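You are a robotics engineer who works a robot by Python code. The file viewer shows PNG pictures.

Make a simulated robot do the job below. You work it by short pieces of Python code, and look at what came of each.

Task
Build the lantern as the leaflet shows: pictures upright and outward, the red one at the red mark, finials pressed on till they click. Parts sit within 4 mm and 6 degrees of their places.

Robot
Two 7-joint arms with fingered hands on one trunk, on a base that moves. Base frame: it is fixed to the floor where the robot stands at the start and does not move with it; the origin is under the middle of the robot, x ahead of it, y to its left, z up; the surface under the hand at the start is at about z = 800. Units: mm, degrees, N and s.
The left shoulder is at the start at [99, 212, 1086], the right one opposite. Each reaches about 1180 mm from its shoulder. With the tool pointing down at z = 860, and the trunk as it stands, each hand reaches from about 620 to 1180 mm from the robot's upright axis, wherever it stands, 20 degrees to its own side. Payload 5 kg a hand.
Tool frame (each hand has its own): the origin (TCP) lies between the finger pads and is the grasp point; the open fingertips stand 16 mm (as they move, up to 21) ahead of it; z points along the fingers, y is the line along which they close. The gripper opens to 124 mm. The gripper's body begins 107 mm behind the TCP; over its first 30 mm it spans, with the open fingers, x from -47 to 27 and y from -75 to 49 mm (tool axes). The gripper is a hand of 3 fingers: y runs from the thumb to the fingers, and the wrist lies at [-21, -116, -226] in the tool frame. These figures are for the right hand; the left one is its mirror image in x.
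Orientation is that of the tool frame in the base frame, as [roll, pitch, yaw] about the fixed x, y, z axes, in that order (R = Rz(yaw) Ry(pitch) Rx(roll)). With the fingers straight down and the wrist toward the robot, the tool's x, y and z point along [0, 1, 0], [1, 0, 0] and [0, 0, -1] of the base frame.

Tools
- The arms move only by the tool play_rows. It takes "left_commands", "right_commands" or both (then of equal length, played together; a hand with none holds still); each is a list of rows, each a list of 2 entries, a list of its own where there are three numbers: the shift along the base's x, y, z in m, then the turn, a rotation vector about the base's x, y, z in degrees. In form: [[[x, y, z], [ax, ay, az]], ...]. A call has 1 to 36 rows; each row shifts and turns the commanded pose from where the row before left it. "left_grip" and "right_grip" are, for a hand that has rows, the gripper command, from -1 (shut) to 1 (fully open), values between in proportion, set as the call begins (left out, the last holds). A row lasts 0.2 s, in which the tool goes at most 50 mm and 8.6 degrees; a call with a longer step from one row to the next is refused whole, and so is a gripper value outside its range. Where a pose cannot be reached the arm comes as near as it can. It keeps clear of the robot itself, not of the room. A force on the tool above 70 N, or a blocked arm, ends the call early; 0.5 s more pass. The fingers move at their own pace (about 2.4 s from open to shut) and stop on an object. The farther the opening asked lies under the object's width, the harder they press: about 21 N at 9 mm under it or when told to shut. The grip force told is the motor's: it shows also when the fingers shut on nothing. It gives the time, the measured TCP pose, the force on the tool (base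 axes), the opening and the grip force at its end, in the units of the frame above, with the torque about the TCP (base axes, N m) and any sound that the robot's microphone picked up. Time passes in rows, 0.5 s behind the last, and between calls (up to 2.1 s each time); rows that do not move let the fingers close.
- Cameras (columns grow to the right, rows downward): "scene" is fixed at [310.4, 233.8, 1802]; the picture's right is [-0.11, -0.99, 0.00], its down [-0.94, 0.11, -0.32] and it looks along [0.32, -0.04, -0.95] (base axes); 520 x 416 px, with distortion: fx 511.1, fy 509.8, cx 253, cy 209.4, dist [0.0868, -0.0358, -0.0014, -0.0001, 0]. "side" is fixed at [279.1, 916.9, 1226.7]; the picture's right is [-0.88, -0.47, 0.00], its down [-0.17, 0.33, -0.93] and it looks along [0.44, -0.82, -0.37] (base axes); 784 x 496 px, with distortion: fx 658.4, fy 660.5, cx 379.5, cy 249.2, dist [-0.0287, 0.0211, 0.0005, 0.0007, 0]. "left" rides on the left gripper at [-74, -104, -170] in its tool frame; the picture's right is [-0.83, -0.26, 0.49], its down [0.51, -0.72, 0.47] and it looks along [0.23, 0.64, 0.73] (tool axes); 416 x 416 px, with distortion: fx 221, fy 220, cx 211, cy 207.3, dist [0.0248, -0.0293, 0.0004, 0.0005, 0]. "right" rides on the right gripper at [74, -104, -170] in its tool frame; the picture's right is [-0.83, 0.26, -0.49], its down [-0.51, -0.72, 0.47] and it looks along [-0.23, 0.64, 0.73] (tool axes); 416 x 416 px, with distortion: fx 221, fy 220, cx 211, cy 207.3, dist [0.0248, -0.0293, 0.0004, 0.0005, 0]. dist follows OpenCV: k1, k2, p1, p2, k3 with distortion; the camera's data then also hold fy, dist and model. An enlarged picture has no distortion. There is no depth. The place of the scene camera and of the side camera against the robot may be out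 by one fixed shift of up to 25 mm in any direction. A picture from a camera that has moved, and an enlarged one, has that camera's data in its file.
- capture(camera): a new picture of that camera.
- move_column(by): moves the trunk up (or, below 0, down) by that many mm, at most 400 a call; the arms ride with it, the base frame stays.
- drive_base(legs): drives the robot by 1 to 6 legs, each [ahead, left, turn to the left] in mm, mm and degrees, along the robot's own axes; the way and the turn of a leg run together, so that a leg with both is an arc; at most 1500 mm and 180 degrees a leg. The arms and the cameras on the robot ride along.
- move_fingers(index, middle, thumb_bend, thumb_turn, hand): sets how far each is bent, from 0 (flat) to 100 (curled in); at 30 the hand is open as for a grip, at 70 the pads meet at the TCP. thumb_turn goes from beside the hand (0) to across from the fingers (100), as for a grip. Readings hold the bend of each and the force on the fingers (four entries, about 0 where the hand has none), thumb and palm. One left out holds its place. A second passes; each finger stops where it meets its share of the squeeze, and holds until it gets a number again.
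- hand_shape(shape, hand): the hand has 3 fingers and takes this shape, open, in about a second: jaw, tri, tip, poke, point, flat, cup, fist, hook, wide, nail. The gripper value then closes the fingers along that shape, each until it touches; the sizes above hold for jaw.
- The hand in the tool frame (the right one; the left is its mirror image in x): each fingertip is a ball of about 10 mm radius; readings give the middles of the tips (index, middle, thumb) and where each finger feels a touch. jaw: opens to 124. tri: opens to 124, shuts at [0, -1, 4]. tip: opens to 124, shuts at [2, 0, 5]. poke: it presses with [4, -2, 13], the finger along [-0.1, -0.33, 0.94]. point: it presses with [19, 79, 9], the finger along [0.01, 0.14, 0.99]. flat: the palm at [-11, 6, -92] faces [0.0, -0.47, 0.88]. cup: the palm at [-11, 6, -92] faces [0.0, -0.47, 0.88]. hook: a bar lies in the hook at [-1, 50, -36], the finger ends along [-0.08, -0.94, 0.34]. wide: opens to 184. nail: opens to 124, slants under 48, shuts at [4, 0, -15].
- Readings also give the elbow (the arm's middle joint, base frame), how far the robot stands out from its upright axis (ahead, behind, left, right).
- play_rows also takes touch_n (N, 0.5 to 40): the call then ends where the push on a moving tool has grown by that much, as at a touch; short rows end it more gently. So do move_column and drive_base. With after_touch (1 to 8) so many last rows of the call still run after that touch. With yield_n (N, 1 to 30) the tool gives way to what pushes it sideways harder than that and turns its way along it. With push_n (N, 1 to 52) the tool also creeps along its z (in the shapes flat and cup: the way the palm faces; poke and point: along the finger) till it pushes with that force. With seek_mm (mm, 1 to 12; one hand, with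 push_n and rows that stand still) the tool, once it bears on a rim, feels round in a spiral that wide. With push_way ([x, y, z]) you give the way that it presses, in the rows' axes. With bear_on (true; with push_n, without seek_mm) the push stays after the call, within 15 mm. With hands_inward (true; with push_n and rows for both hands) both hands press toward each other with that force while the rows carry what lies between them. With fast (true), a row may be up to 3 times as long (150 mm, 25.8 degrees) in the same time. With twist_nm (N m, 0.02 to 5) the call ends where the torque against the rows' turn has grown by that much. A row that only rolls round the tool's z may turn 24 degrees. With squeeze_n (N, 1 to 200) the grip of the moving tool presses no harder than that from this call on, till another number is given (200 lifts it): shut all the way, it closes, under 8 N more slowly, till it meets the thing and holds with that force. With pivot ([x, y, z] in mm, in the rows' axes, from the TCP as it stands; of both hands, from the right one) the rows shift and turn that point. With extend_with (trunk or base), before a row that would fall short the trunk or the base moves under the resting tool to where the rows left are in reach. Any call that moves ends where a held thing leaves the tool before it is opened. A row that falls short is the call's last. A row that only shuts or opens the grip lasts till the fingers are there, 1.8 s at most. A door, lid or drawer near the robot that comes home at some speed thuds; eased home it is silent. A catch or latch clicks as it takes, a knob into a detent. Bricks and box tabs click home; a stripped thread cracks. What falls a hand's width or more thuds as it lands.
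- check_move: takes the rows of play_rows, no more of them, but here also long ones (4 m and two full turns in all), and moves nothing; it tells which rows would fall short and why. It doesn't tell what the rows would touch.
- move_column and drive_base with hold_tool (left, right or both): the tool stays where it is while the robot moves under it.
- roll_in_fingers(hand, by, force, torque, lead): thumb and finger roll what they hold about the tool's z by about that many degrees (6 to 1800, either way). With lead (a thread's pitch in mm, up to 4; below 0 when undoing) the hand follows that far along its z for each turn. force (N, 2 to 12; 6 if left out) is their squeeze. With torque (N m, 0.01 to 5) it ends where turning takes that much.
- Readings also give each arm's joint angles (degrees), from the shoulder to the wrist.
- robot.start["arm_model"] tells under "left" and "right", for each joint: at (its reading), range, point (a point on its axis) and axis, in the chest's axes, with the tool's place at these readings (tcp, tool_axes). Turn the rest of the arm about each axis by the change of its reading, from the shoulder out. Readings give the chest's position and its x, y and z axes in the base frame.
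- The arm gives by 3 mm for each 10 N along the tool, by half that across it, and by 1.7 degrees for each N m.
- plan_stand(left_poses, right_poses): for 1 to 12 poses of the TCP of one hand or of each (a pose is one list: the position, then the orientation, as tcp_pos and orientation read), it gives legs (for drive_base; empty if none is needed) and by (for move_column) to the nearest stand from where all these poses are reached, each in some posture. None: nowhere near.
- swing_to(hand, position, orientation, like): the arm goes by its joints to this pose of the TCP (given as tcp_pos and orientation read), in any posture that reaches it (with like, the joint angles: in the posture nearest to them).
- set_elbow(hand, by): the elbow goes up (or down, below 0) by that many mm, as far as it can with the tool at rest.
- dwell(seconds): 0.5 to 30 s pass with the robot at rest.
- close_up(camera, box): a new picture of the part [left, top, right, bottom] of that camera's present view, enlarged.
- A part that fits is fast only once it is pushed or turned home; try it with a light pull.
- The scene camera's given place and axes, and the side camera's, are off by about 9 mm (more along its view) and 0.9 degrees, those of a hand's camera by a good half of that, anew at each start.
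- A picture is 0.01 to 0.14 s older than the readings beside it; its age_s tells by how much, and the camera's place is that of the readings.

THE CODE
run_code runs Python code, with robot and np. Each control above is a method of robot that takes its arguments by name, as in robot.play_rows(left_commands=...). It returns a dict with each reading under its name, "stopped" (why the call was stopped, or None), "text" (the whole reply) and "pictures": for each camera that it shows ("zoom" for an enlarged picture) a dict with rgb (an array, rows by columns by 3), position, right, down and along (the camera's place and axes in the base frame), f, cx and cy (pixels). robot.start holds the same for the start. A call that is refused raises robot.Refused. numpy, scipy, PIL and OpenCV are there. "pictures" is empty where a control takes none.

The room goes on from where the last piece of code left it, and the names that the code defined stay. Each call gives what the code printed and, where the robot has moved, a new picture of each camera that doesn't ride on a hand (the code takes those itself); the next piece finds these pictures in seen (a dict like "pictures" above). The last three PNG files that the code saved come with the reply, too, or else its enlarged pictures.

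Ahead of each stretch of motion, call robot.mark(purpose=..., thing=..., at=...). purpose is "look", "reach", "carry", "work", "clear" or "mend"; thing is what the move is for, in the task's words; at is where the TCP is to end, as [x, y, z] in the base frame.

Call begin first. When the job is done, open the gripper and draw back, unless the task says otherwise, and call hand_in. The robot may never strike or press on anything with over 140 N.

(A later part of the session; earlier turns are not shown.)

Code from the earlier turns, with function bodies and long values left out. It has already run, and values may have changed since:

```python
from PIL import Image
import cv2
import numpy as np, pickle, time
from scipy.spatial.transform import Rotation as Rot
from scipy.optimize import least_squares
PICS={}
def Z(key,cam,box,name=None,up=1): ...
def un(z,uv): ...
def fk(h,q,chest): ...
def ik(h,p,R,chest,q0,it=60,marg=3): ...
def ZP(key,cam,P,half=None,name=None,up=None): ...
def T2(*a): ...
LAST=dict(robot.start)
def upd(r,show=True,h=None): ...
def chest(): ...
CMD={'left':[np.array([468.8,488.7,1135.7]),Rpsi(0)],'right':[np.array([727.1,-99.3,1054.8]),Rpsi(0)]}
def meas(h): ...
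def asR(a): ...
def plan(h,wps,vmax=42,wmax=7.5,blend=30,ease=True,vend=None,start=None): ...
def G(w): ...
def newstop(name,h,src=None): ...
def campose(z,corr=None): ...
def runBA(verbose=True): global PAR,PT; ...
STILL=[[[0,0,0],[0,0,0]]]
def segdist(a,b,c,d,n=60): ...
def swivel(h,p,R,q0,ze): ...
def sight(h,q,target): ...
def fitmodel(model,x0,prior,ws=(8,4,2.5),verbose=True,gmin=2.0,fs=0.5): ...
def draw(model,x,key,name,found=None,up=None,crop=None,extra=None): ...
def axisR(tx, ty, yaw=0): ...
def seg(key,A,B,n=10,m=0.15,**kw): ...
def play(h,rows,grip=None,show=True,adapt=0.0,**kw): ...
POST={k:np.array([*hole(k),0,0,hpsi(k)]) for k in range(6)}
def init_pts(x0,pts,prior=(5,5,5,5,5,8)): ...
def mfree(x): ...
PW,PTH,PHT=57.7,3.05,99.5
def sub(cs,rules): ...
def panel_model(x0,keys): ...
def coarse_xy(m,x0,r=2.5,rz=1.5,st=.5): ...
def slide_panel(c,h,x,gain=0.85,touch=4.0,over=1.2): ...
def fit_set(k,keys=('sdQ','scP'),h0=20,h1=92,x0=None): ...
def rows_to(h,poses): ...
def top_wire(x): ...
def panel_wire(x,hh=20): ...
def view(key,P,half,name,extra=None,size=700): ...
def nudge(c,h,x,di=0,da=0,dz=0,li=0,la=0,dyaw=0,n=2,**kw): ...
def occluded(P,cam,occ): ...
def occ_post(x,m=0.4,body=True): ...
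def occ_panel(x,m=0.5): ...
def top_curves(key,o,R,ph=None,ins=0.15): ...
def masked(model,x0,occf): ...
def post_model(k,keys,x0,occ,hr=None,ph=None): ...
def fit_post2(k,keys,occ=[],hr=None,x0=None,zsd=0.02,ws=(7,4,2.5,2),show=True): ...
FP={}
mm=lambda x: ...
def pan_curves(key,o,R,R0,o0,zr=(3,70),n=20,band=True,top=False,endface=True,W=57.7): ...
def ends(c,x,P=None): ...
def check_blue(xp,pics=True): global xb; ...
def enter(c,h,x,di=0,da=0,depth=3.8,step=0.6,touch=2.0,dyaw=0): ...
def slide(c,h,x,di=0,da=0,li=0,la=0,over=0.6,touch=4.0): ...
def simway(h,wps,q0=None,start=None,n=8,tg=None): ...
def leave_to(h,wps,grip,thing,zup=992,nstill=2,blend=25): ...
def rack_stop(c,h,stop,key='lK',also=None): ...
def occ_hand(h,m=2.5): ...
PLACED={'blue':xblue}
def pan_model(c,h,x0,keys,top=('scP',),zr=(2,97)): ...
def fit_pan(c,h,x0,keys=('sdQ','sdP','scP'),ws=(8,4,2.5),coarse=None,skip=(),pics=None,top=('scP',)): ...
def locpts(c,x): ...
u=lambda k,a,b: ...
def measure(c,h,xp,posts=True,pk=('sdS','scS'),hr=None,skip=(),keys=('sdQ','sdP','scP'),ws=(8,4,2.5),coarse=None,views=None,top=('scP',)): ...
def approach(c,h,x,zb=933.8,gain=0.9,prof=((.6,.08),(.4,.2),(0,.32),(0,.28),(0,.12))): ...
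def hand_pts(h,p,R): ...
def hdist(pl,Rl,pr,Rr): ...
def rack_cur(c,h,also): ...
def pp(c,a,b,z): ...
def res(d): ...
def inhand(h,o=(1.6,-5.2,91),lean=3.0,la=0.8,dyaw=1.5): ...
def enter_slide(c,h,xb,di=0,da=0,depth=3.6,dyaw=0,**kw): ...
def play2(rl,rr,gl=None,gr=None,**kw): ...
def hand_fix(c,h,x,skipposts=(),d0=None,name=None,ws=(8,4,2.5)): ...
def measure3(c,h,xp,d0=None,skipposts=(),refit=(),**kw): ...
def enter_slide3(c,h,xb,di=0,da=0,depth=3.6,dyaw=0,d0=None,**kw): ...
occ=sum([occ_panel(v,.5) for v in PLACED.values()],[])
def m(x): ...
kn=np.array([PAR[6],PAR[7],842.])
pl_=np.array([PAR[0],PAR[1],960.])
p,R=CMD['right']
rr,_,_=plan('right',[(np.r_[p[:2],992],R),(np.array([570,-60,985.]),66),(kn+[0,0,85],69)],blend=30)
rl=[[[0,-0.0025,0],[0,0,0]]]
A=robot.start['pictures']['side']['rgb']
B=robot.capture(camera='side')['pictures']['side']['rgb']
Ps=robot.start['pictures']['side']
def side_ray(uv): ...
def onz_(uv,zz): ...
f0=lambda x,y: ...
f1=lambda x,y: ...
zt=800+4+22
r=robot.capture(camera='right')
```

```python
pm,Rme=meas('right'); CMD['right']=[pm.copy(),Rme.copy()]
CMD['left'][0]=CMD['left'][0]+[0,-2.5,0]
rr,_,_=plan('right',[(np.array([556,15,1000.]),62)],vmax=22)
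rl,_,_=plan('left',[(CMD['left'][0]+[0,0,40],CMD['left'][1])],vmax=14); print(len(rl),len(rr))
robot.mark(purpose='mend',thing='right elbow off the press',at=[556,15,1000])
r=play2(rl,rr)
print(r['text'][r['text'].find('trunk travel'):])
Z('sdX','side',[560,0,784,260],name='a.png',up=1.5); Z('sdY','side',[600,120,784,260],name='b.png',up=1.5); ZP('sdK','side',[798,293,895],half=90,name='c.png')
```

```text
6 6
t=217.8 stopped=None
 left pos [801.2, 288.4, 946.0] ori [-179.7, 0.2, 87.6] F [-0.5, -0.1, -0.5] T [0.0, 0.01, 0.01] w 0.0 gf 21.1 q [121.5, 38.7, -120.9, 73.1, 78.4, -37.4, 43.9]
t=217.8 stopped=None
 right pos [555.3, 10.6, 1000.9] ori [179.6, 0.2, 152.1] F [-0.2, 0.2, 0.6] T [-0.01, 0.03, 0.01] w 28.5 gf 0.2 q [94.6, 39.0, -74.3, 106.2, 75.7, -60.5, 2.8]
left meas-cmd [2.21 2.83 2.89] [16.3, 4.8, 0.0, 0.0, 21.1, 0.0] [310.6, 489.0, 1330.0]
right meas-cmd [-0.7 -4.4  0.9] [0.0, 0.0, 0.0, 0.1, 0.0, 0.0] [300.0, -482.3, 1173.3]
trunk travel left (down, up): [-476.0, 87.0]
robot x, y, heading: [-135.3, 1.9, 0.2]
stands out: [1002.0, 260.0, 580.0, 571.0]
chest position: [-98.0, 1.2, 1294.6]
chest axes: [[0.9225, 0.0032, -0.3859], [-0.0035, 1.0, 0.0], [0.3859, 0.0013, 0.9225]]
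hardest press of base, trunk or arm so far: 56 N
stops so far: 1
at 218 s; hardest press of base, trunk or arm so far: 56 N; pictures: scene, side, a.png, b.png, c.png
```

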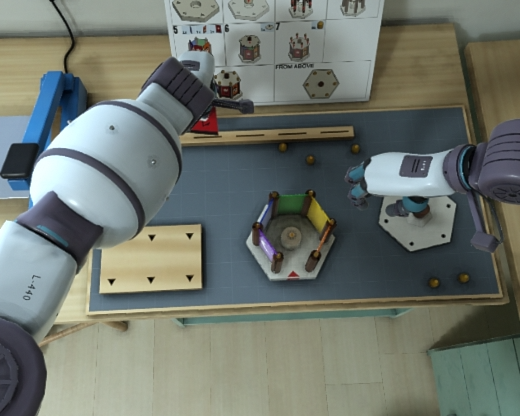

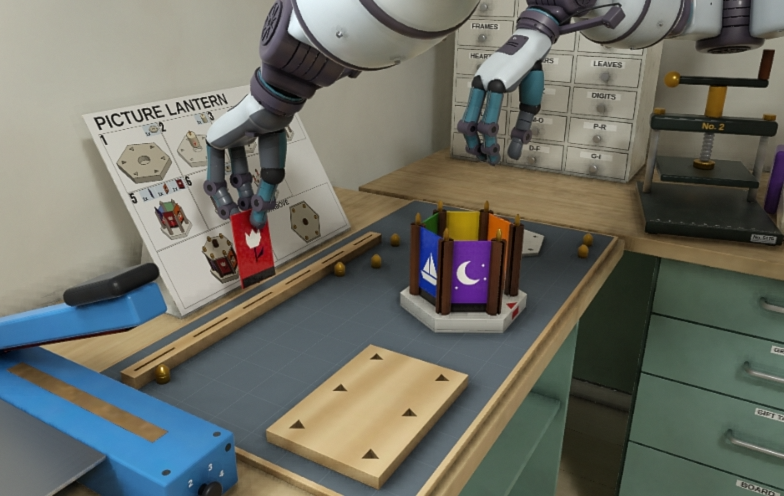

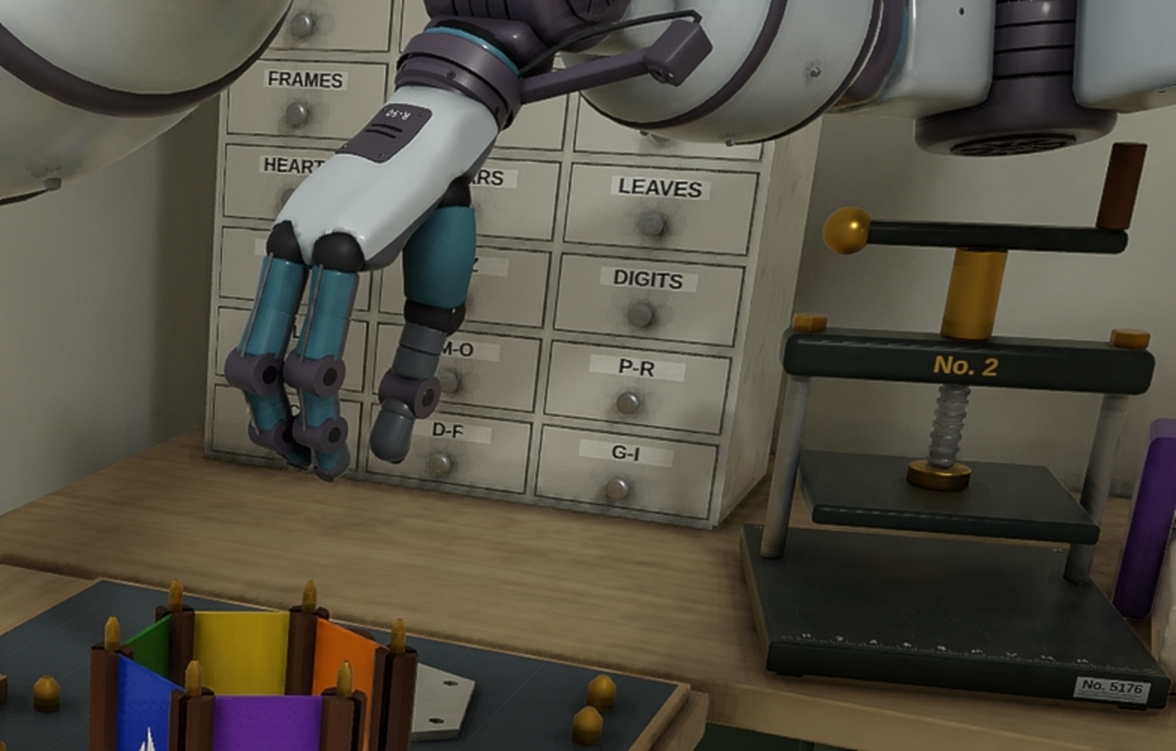

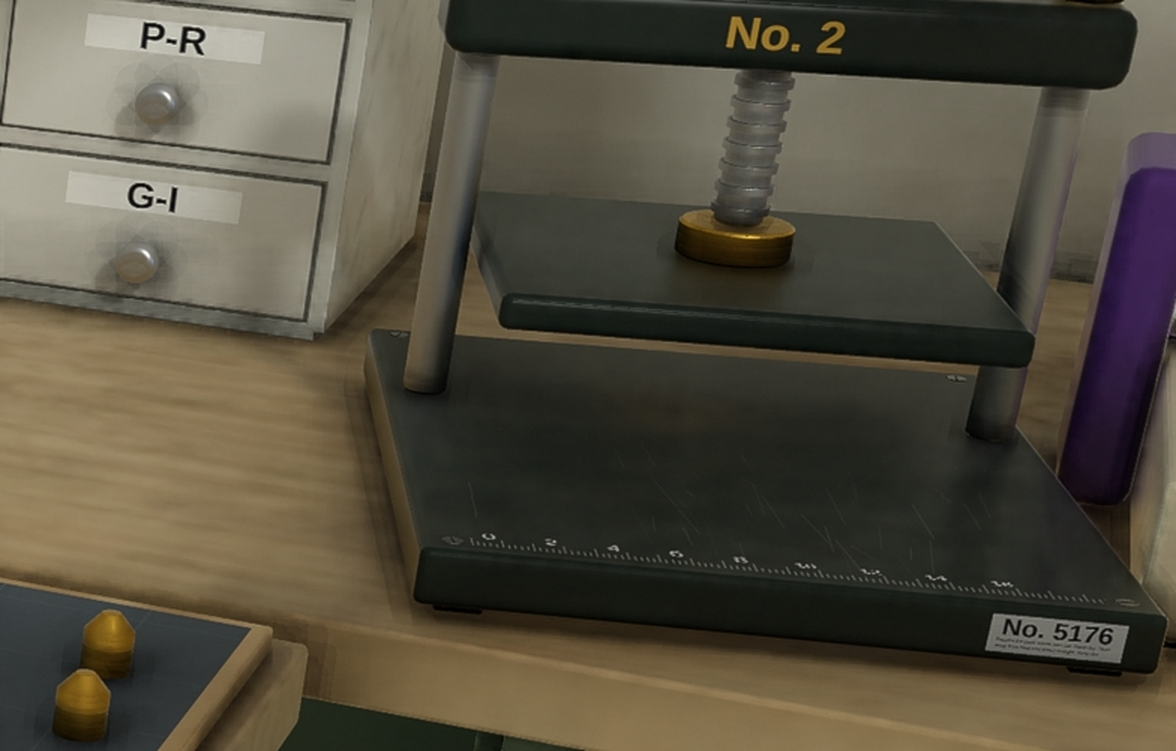

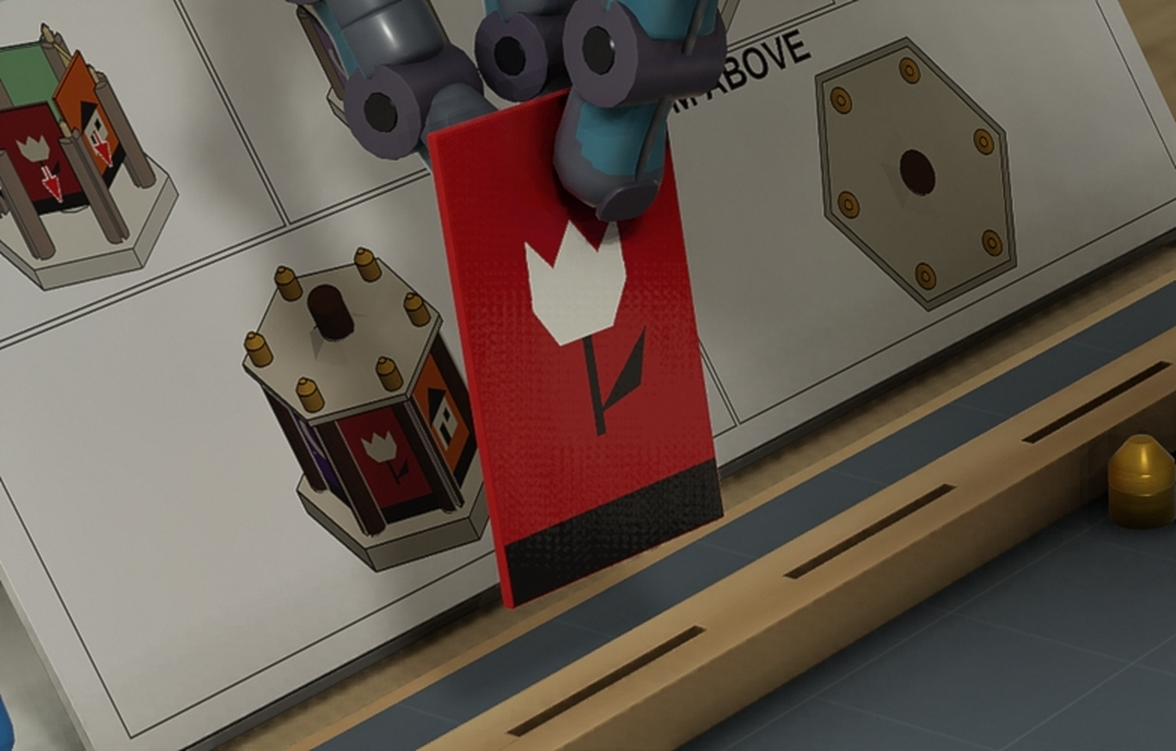

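```python
def undist(rgb,key,box=(580,130,784,260),s=4):
    z=dict(Ps); K=np.array([[z['f'],0,z['cx']],[0,z['fy'],z['cy']],[0,0,1]]); f=z['f']*s
    K2=np.array([[f,0,(z['cx']-box[0])*s],[0,f,(z['cy']-box[1])*s],[0,0,1]]); W_,H_=(box[2]-box[0]+15)*s,(box[3]-box[1])*s
    m1,m2=cv2.initUndistortRectifyMap(K,np.array(z['dist']),None,K2,(W_,H_),cv2.CV_32FC1)
    im=cv2.remap(np.asarray(rgb).astype(np.uint8),m1,m2,cv2.INTER_CUBIC,borderMode=cv2.BORDER_REPLICATE)
    R=np.array([z['right'],z['down'],z['along']],float).T; u_,s_,vt=np.linalg.svd(R)
    PICS[key]=dict(rgb=im,cam='side',up=1,R=u_@vt,position=np.array(z['position'],float),f=f,cx=K2[0,2],cy=K2[1,2])
undist(A,'pr0'); undist(robot.capture(camera='side')['pictures']['side']['rgb'],'pr1')
def plate(key,x,dims,parts):
    W_,D_,z0,z1=dims; R=axisR(0,0,x[2]); L=lambda a,b,zz:np.array([x[0],x[1],0])+R@[a*W_/2,b*D_/2,0]+[0,0,zz]
    E={'fb':(L(.95,1,z0),L(-.55,1,z0)),'ft':(L(.95,1,z1),L(-.55,1,z1)),'lt':(L(1,.9,z1),L(1,-.3,z1)),'lb':(L(1,.9,z0),L(1,-.8,z0)),'rt':(L(-1,.9,z1),L(-1,-.3,z1)),'rb':(L(-1,.9,z0),L(-1,0,z0)),'vl':(L(1,1,z0),L(1,1,z1)),'vr':(L(-1,1,z0),L(-1,1,z1)),'bk':(L(.6,-1,z1),L(-.6,-1,z1))}
    return [seg(key,*E[k],8 if k[0]=='v' else 25,0.1,nm=k) for k in parts]
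def m(x): return plate('pr0',x[0:3],(x[6],x[7],803,x[8]),('fb','lt','vl','rb','ft'))+plate('pr1',x[3:6],(x[6],x[7],803,x[8]),('fb','lb','vl','rt','bk','ft'))
x,sd,f=fitmodel(m,[331,-491,-1,290,-468,12.5,229,268,826],[8,15,3,8,15,3,5,15,3],ws=(7,5,3),verbose=True,gmin=1)
print(x,sd,'shift',x[3:5]-x[:2],np.linalg.norm(x[3:5]-x[:2]),'turn',x[5]-x[2])
draw(m,x,'pr0','a.png',up=1.3); draw(m,x,'pr1','b.png',up=1.3); PRS=x.copy()
```

```text
pr0 fb 21/25 in med 0.21
    pr0 lt 0/25 in med -3.25
    pr0 vl 7/8 in med 0.44
    pr0 rb 22/25 in med 0.16
    pr0 ft 20/25 in med -0.03
    pr1 fb 20/25 in med -0.04
    pr1 lb 9/25 in med 0.73
    pr1 vl 8/8 in med -0.35
    pr1 rt 18/25 in med -0.39
    pr1 bk 20/25 in med 0.13
    pr1 ft 14/25 in med 0.16
[ 326.91 -499.53   -2.94  291.34 -476.89   12.38  229.36  283.68  824.56] [0.14 0.35 0.09 0.1  0.28 0.06 0.13 0.48 0.07] shift [-35.57  22.63] 42.15872106680029 turn 15.319343579586569
at 218 s; hardest press of base, trunk or arm so far: 56 N; pictures: a.png, b.png
```

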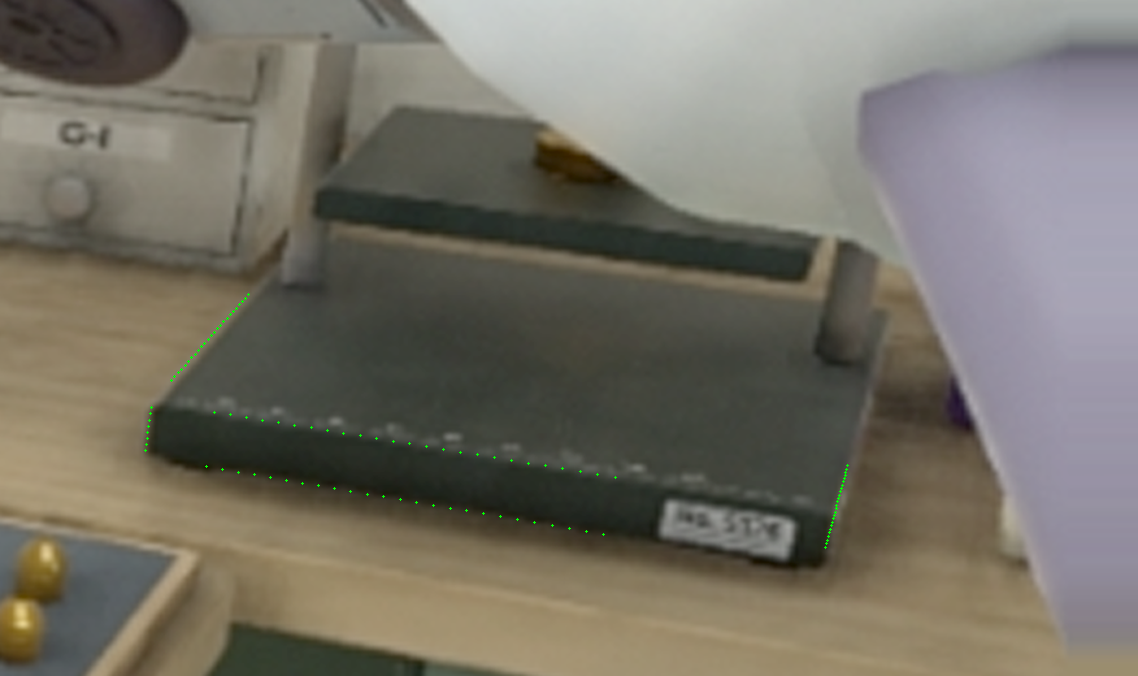

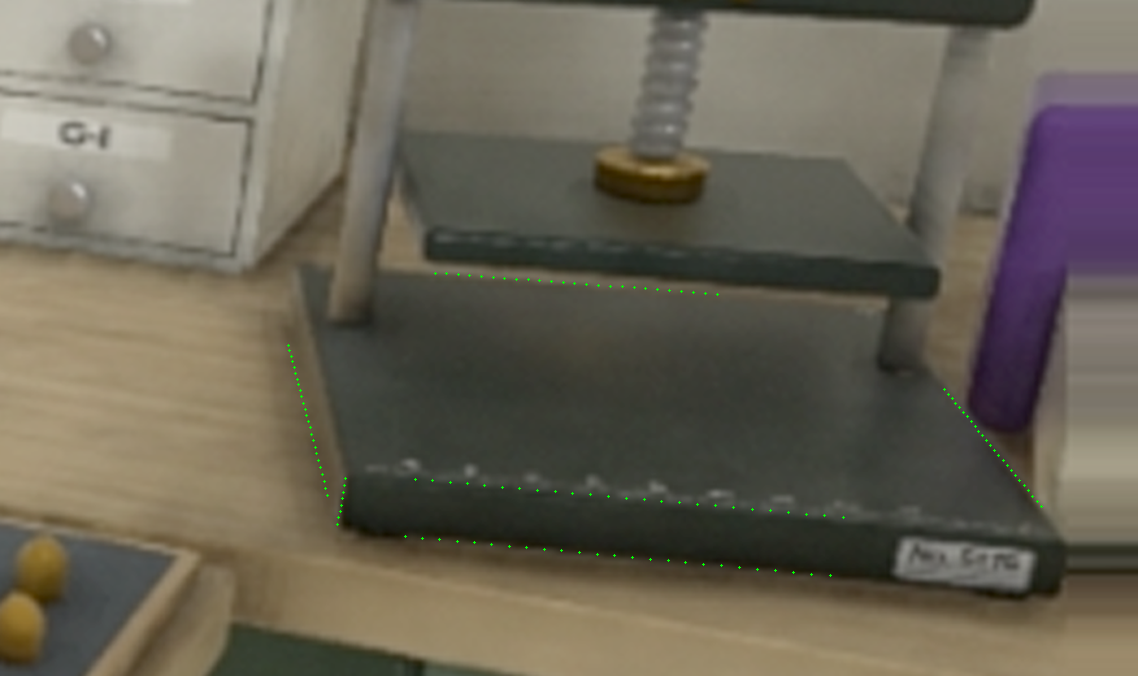

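```python
def on(key,uv,zz,up=1.3):
    z=PICS[key]; c_,Rc=campose(z); u_,v_=(uv[0]+.5)/up-.5,(uv[1]+.5)/up-.5; d_=Rc@[(u_-z['cx'])/z['f'],(v_-z['cy'])/z['f'],1]; return c_+d_*(zz-c_[2])/d_[2]
P0=np.array([on('pr0',q,824.6) for q in ((303,284),(843,357))]+[on('pr0',(729,529),813)]+[on('pr0',(152,407),824.6)])
P1=np.array([on('pr1',q,824.6) for q in ((352,319),(903,368))]+[on('pr1',(964,566),813)]+[on('pr1',(347,478),824.6)])
print(P0.round(),P1.round())
def res(x):
    R=axisR(0,0,x[2]); c0=np.array([*PRS[:2],0]); return (((P0-c0)@R.T+c0+[x[0],x[1],0]-P1)[:,:2]*[1,.3]).ravel()
s=least_squares(res,[-36,22,15]); print(s.x,np.hypot(*s.x[:2]),s.fun.round(1))
Z('scX','scene',[420,0,520,80],name='a.png',up=1.5); Z('scY','scene',[420,180,520,260],name='b.png',up=1.5); Z('sdZ','side',[330,140,560,285],name='c.png',up=1.5)
# crank grip and ball on the plane through the columns
nrm=axisR(0,0,12.4)@[0,1,0]; c0=P1[:2].mean(0)
def onplane(key,uv):
    z=PICS[key]; c_,Rc=campose(z); u_,v_=un(z,uv); d_=Rc@[(u_-z['cx'])/z['f'],(v_-z['cy'])/z['f'],1]; return c_+d_*((c0-c_)@nrm)/(d_@nrm)
print('grip top',onplane('sdX',(1130,143)).round(),'grip foot',onplane('sdX',(1113,228)).round(),'ball top',onplane('sdX',(846,206)).round(),'purple top',onplane('sdX',(1165,420)).round())
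```

```text
[[ 422. -559.  825.]
 [ 220. -554.  825.]
 [ 250. -352.  813.]
 [ 448. -358.  825.]] [[ 397. -515.  825.]
 [ 199. -550.  825.]
 [ 177. -351.  813.]
 [ 372. -308.  825.]]
[-37.54  24.17  14.18] 44.64555213122887 [-0.8  1.7  0.1 -1.5  1.1 -0.2 -0.3  0. ]
grip top [ 225. -548. 1120.] grip foot [ 224. -549. 1066.] ball top [ 386. -513. 1075.] purple top [ 169. -561.  941.]
at 218 s; hardest press of base, trunk or arm so far: 56 N; pictures: a.png, b.png, c.png
```

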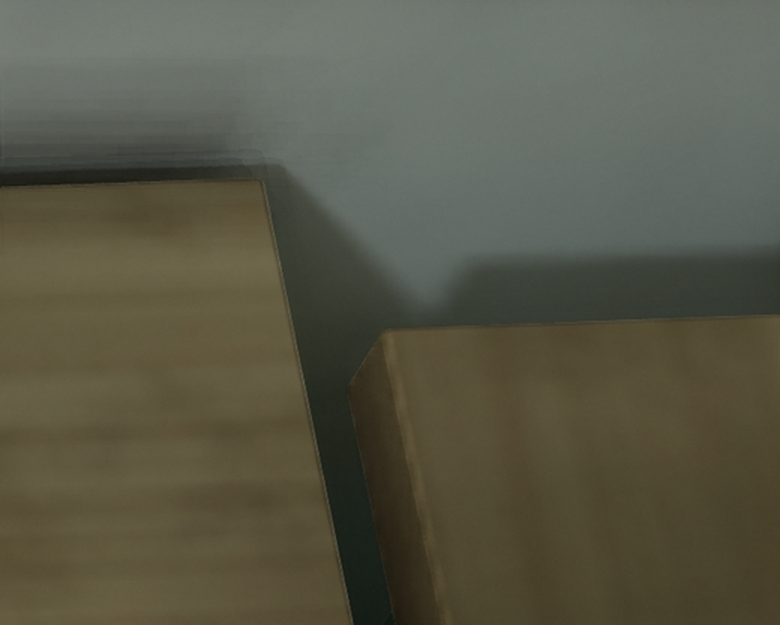

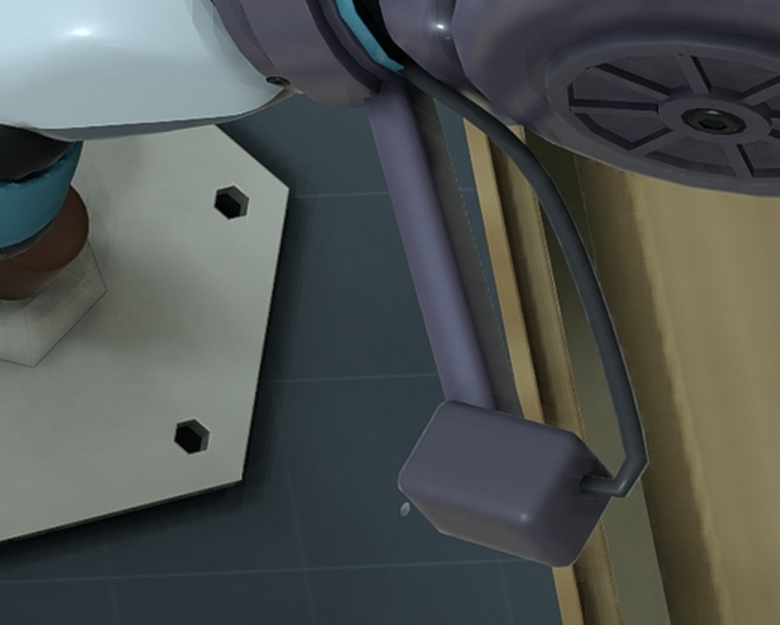

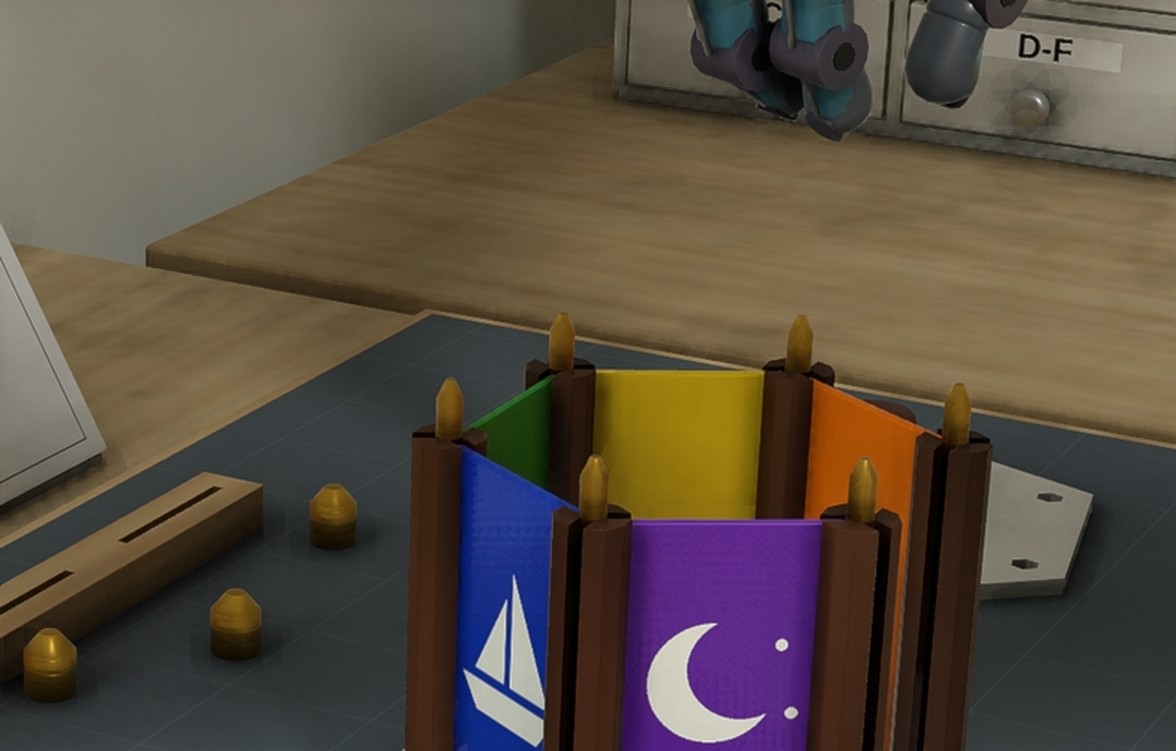

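```python
print(T2(('scX',(386,331)),('sdZ',(147,247))))
for zz in (790,800,810,820):
    k=(1208-zz)/(1208-800); print(zz,(44.6*k).__round__(1),(42.2*k).__round__(1))
print('cabinet front corner', on('sdX',(713,527),800,1.5).round(), on('sdX',(204,456),800,1.5).round())
```

```text
(array([ 989.83, -320.56,  798.91]), array([0.32, 0.32]))
790 45.7 43.2
800 44.6 42.2
810 43.5 41.2
820 42.4 40.1
cabinet front corner [ 459. -661.  800.] [ 915. -681.  800.]
at 218 s; hardest press of base, trunk or arm so far: 56 N; pictures: none, as the robot has not moved
```

```python
OBST=[(np.array([225,-548,1066.]),np.array([225,-548,1112.]),14),(np.array([225,-548,1060.]),np.array([386,-513,1060.]),18),(np.array([199,-550,985.]),np.array([397,-515,985.]),30)]
def press_clear(h,q):
    pp_,RR,pts,axs=fk(h,q,chest()); sh,el,wr=pts[1],pts[3],pts[5]; rad=np.interp(np.linspace(0,1,60),[0,.3,.45,.65,.8,1],[70,65,88,83,50,60]); d=1e9
    for a,b,r_ in OBST:
        d=min(d,(segdist(el,wr,a,b)-rad).min()-r_,(segdist(sh,el,a,b)-75).min()-r_,segdist(el-axs[3]*30,el+axs[3]*30,a,b).min()-85-r_)
    Ls=el+(wr-el)*np.linspace(0,1,60)[:,None]; dc=np.hypot(np.maximum(459-Ls[:,0],0),np.maximum(Ls[:,1]+645,0))-np.maximum(rad,np.r_[100,np.zeros(59)])
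    return d,dc.min()
def simway(h,wps,q0=None,start=None,n=8,tg=None):
    q=np.array(LAST[h+'_joint angles'] if q0 is None else q0,float); ch=chest(); p,R=start or CMD[h]; rows=[]
    for w in wps:
        pt,Rt=np.array(w[0],float),asR(w[1]); rv=Rot.from_matrix(Rt@R.T).as_rotvec(degrees=True); rows.append([((pt-p)/1000).tolist(),rv.tolist()]); ds=dl=dp=dc=999; mm=99
        for t in np.linspace(0,1,n)[1:]:
            for mg in (20,10,3):
                q2,ok=ik(h,p+(pt-p)*t,Rot.from_rotvec(rv*t,degrees=True).as_matrix()@R,ch,q,30,mg)
                if ok: break
            q=q2; mm=min(mm,mg if ok else -1); pp_,RR,pts,axs=fk(h,q,ch); rad=np.interp(np.linspace(0,1,60),[0,.3,.45,.65,.8,1],[65,55,85,80,45,55])
            ds=min(ds,(segdist(pts[3],pts[5],np.array([670,610,1005.]),np.array([950,620,900.]))-rad).min()-35)
            dl=min(dl,(segdist(pts[3],pts[5],np.array([*PAR[:2],830]),np.array([*PAR[:2],900]))-rad).min()-80)
            a,b=press_clear(h,q); dp=min(dp,a); dc=min(dc,b)
        print(np.round(pt),mm,np.round(q),'sealer %d lantern %d press %d cabinet %d'%(ds,dl,dp,dc),sight(h,q,tg if tg is not None else pt-[0,0,90])); p,R=pt,Rt
    simway.q=q
    return rows
print('at the bump',press_clear('right',[92.5,43.0,-72.9,101.1,84.1,-58.8,-13.7]),'now',press_clear('right',LAST['right_joint angles']))
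pm,Rme=meas('right'); CMD['right']=[pm-[0.7,-0.8,1.2],CMD['right'][1]]
for ze in (1320,1370):
    q,ok=swivel('right',pm,Rme,LAST['right_joint angles'],ze); print(ze,ok,q.round())
    rows=simway('right',[(kn+[0,0,85],69),(kn,69),(kn+[0,0,150],69),(pl_+[0,0,32],57),(pl_,57)],q0=q,tg=[500,150,935])
```

```text
at the bump (np.float64(-29.288211462802977), np.float64(127.02531370274536)) now (np.float64(-2.238258955112741), np.float64(127.29393166633989))
1320 True [ 119.   39. -105.  106.   87.  -40.    7.]
[ 589. -119.  927.] 20 [ 110.   48. -103.   98.  103.  -41.  -28.] sealer 683 lantern 277 press 30 cabinet 111 ([397, 367], array([ 268., -542., 1265.]))
[ 589. -119.  842.] 20 [ 104.   46. -105.   94.  102.  -36.  -31.] sealer 763 lantern 280 press -3 cabinet 117 ([363, 355], array([ 275., -529., 1225.]))
[ 589. -119.  992.] 20 [ 115.   49. -102.   99.  105.  -46.  -26.] sealer 765 lantern 289 press 4 cabinet 117 ([432, 377], array([ 262., -548., 1293.]))
[555. 145. 992.] 20 [ 120.   24. -107.  101.   76.  -41.   29.] sealer 542 lantern 203 press 68 cabinet 112 ([255, 105], array([ 372., -369., 1331.]))
[555. 145. 960.] 20 [ 117.   23. -108.  100.   73.  -39.   30.] sealer 532 lantern 173 press 161 cabinet 189 ([225, 100], array([ 374., -366., 1313.]))
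1370 True [ 127.   37. -116.  106.   92.  -33.    7.]
[ 589. -119.  927.] 20 [ 116.   47. -112.   98.  109.  -37.  -30.] sealer 683 lantern 277 press 63 cabinet 113 ([397, 367], array([ 275., -535., 1297.]))
[ 589. -119.  842.] 20 [ 110.   45. -113.   94.  107.  -32.  -33.] sealer 763 lantern 280 press 28 cabinet 113 ([363, 355], array([ 285., -521., 1254.]))
[ 589. -119.  992.] 20 [ 121.   48. -110.   99.  110.  -41.  -28.] sealer 765 lantern 289 press 37 cabinet 113 ([432, 377], array([ 266., -542., 1326.]))
[555. 145. 992.] 20 [ 128.   20. -118.  101.   81.  -32.   32.] sealer 542 lantern 203 press 104 cabinet 115 ([255, 105], array([ 369., -346., 1392.]))
[555. 145. 960.] 20 [ 126.   20. -119.  100.   77.  -30.   34.] sealer 532 lantern 173 press 224 cabinet 212 ([225, 100], array([ 374., -341., 1374.]))
at 218 s; hardest press of base, trunk or arm so far: 56 N; pictures: none, as the robot has not moved
```

```python
for ze in (1370,1420):
  q,ok=swivel('right',pm,Rme,LAST['right_joint angles'],ze); print(ze,ok,q.round())
  for ps in (39,69,99):
    print(' psi',ps); rows=simway('right',[(kn+[0,0,85],ps),(kn,ps),(pl_+[0,0,32],ps-12)],q0=q,tg=[500,150,935],n=5)
```

```text
1370 True [ 127.   37. -116.  106.   92.  -33.    7.]
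 psi 39
[ 589. -119.  927.] 20 [ 124.   46. -123.  107.   68.  -31.   36.] sealer 691 lantern 278 press 106 cabinet 116 ([370, 331], array([ 274., -531., 1340.]))
[ 589. -119.  842.] 20 [ 116.   44. -122.  103.   58.  -28.   41.] sealer 746 lantern 258 press 62 cabinet 112 ([333, 321], array([ 288., -520., 1289.]))
[555. 145. 992.] 20 [ 120.   21. -107.  106.   56.  -58.   72.] sealer 523 lantern 189 press 79 cabinet 113 ([243, 55], array([ 379., -345., 1336.]))
 psi 69
[ 589. -119.  927.] 20 [ 117.   47. -112.   98.  109.  -37.  -30.] sealer 693 lantern 281 press 64 cabinet 113 ([397, 367], array([ 275., -535., 1298.]))
[ 589. -119.  842.] 20 [ 110.   44. -113.   94.  108.  -31.  -33.] sealer 763 lantern 280 press 29 cabinet 113 ([363, 355], array([ 286., -521., 1255.]))
[555. 145. 992.] 20 [ 129.   20. -120.  101.   81.  -30.   32.] sealer 542 lantern 197 press 84 cabinet 114 ([255, 105], array([ 368., -341., 1402.]))
 psi 99
[ 589. -119.  927.] 20 [ 110.   42. -102.   87.  124.  -57.  -69.] sealer 694 lantern 282 press 44 cabinet 111 ([406, 381], array([ 299., -506., 1262.]))
[ 589. -119.  842.] 20 [ 104.   40. -103.   82.  123.  -54.  -74.] sealer 753 lantern 282 press 18 cabinet 113 ([372, 367], array([ 304., -492., 1219.]))
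[555. 145. 992.] 20 [ 120.   22. -109.   91.  115.  -40.  -29.] sealer 537 lantern 200 press 55 cabinet 122 ([265, 144], array([ 377., -353., 1334.]))
1420 True [ 134.   33. -126.  106.   98.  -26.    6.]
 psi 39
[ 589. -119.  927.] 20 [ 128.   44. -127.  107.   68.  -29.   38.] sealer 691 lantern 278 press 127 cabinet 118 ([370, 331], array([ 278., -523., 1359.]))
[ 589. -119.  842.] 20 [ 119.   43. -126.  103.   58.  -26.   44.] sealer 746 lantern 258 press 79 cabinet 111 ([333, 321], array([ 293., -513., 1304.]))
[555. 145. 992.] 20 [ 122.   20. -110.  106.   57.  -56.   74.] sealer 523 lantern 189 press 94 cabinet 115 ([243, 55], array([ 378., -341., 1351.]))
 psi 69
[ 589. -119.  927.] 20 [ 121.   45. -118.   98.  114.  -33.  -32.] sealer 693 lantern 281 press 91 cabinet 114 ([397, 367], array([ 280., -527., 1323.]))
[ 589. -119.  842.] 20 [ 114.   43. -119.   94.  113.  -28.  -36.] sealer 763 lantern 280 press 54 cabinet 111 ([363, 355], array([ 293., -513., 1278.]))
[555. 145. 992.] 20 [ 134.   17. -125.  101.   84.  -25.   34.] sealer 542 lantern 197 press 119 cabinet 120 ([255, 105], array([ 364., -322., 1434.]))
 psi 99
[ 589. -119.  927.] 20 [ 113.   42. -107.   87.  127.  -56.  -71.] sealer 694 lantern 282 press 59 cabinet 112 ([406, 381], array([ 302., -503., 1278.]))
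[ 589. -119.  842.] 20 [ 106.   40. -107.   82.  127.  -52.  -75.] sealer 753 lantern 282 press 31 cabinet 112 ([372, 367], array([ 308., -489., 1234.]))
[555. 145. 992.] 20 [ 123.   20. -113.   91.  119.  -37.  -32.] sealer 537 lantern 200 press 70 cabinet 122 ([265, 144], array([ 376., -345., 1356.]))
at 218 s; hardest press of base, trunk or arm so far: 56 N; pictures: none, as the robot has not moved
```

```python
q=np.array(LAST['right_joint angles'],float); cl=[]
for ze in range(1175,1410,15):
    q,ok=swivel('right',pm,Rme,q,ze); cl.append(round(press_clear('right',q)[0]))
print(cl); assert min(cl)>-8
robot.mark(purpose='mend',thing='right elbow over the press',at=pm.tolist())
r=robot.set_elbow(hand='right',by=225); upd(r,True,'right'); print(r['right_elbow'],r['text'][:200],r['text'][r['text'].find('trunk travel'):])
print(press_clear('right',r['right_joint angles']))
rows=simway('right',[(kn+[0,0,85],60),(kn,60),(pl_+[0,0,32],48)],tg=[500,150,935],n=5)
```

```text
[-2, 9, 17, 25, 36, 47, 59, 71, 85, 98, 113, 127, 142, 157, 173, 188]
t=220.1 stopped=None
 right pos [554.8, 10.5, 1000.6] ori [179.7, 0.2, 152.1] F [-0.7, -0.8, -0.1] T [0.01, 0.0, -0.03] w 28.5 gf 0.1 q [131.8, 34.6, -122.1, 106.4, 95.5, -28.8, 6.4]
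[319.3, -455.3, 1400.6] time: 220.1
left_tcp_pos: [801.1, 288.2, 945.9]
left_orientation: [-179.7, 0.1, 87.6]
left_wrist_force: [0.1, -0.8, 0.2]
left_wrist_torque: [-0.01, 0.01, 0.01]
left_width: 0.0
left_gripper_force: 21.1 trunk travel left (down, up): [-476.0, 87.0]
robot x, y, heading: [-135.3, 1.9, 0.2]
stands out: [1001.0, 260.0, 579.0, 550.0]
chest position: [-96.9, 0.1, 1292.7]
chest axes: [[0.921, 0.0033, -0.3895], [-0.0034, 1.0, 0.0002], [0.3895, 0.0011, 0.921]]
hardest press of base, trunk or arm so far: 56 N
stops so far: 1
(np.float64(188.55895127216513), np.float64(134.99132099810384))
[ 589. -119.  927.] 20 [ 124.   45. -122.  101.  103.  -29.  -14.] sealer 693 lantern 280 press 104 cabinet 114 ([391, 359], array([ 278., -529., 1337.]))
[ 589. -119.  842.] 20 [ 118.   43. -124.   97.  100.  -23.  -15.] sealer 761 lantern 276 press 70 cabinet 110 ([356, 347], array([ 295., -513., 1295.]))
[555. 145. 992.] 20 [ 130.   19. -119.  103.   71.  -35.   50.] sealer 539 lantern 195 press 125 cabinet 119 ([252, 91], array([ 370., -339., 1401.]))
at 220 s; hardest press of base, trunk or arm so far: 56 N; pictures: scene, side
```

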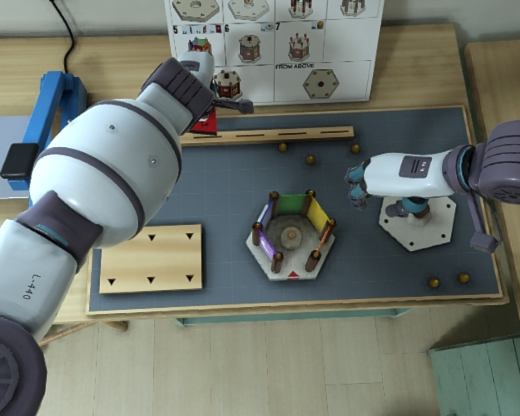

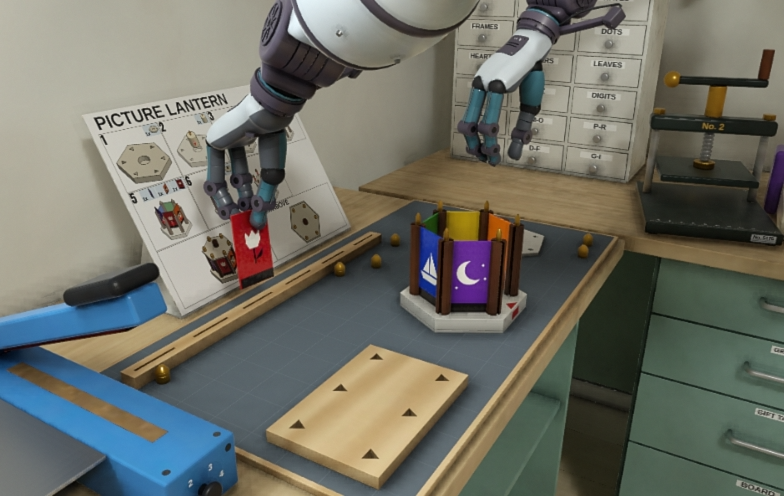

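```python
c='red'; h='left'; pm,Rme=meas(h); CMD[h]=[pm-[0.5,1.9,-1.0],Rme.copy()]
s=newstop('R2',h); ZP('sdK','side',[798,293,895],half=90); ZP('lK',h,[798,293,900],half=60,name='b.png'); PICS['lK']['stop']=s; ZP('scK','scene',[798,293,880],name='c.png')
x0=init_pts(inhand(h,o=(3,-6,91),la=0,dyaw=0),[('sdK',[-1.5,28.8,0],(513,607)),('sdK',[-1.5,-28.8,0],(723,516)),('sdK',[1.5,28.8,PHT],(429,133))])
xin=fit_pan(c,h,x0,keys=('sdK','lK'),ws=(14,8,4,2.5),top=(),pics=('sdK','lK'))
p,R=CMD[h]; print('foot in tool',(xin[:3]-p)@R,'grip point',(xin[:3]+axisR(*xin[3:6])@[0,0,89]-p)@R,LAST['left_fingertips'])
```

```text
init [792.71 294.75 855.3    6.1   -0.97 -10.54] res 0.2
  sdK:Nb 28/30 sdK:Nf 30/30 sdK:F 23/23 sdK:B 38/38 lK:Nb 30/30 lK:Nf 30/30 lK:F 8/8 lK:B 0/38
[790.78 300.26 856.08   5.96  -2.22 -10.55] sd [0.07 0.06 0.05 0.08 0.06 0.07]
red: bottom z 856.08 | off inward 285.83 along 166.02 | lean inward 6.06 along -1.93 | yaw err -7.79
foot in tool [13.7  -9.92 90.85] grip point [10.5  -1.    2.36] [[-5.0, 3.4, 5.1], [16.2, 8.1, 5.1], [3.7, -12.0, 3.3]]
at 220 s; hardest press of base, trunk or arm so far: 56 N; pictures: c.png, a.png, b.png
```

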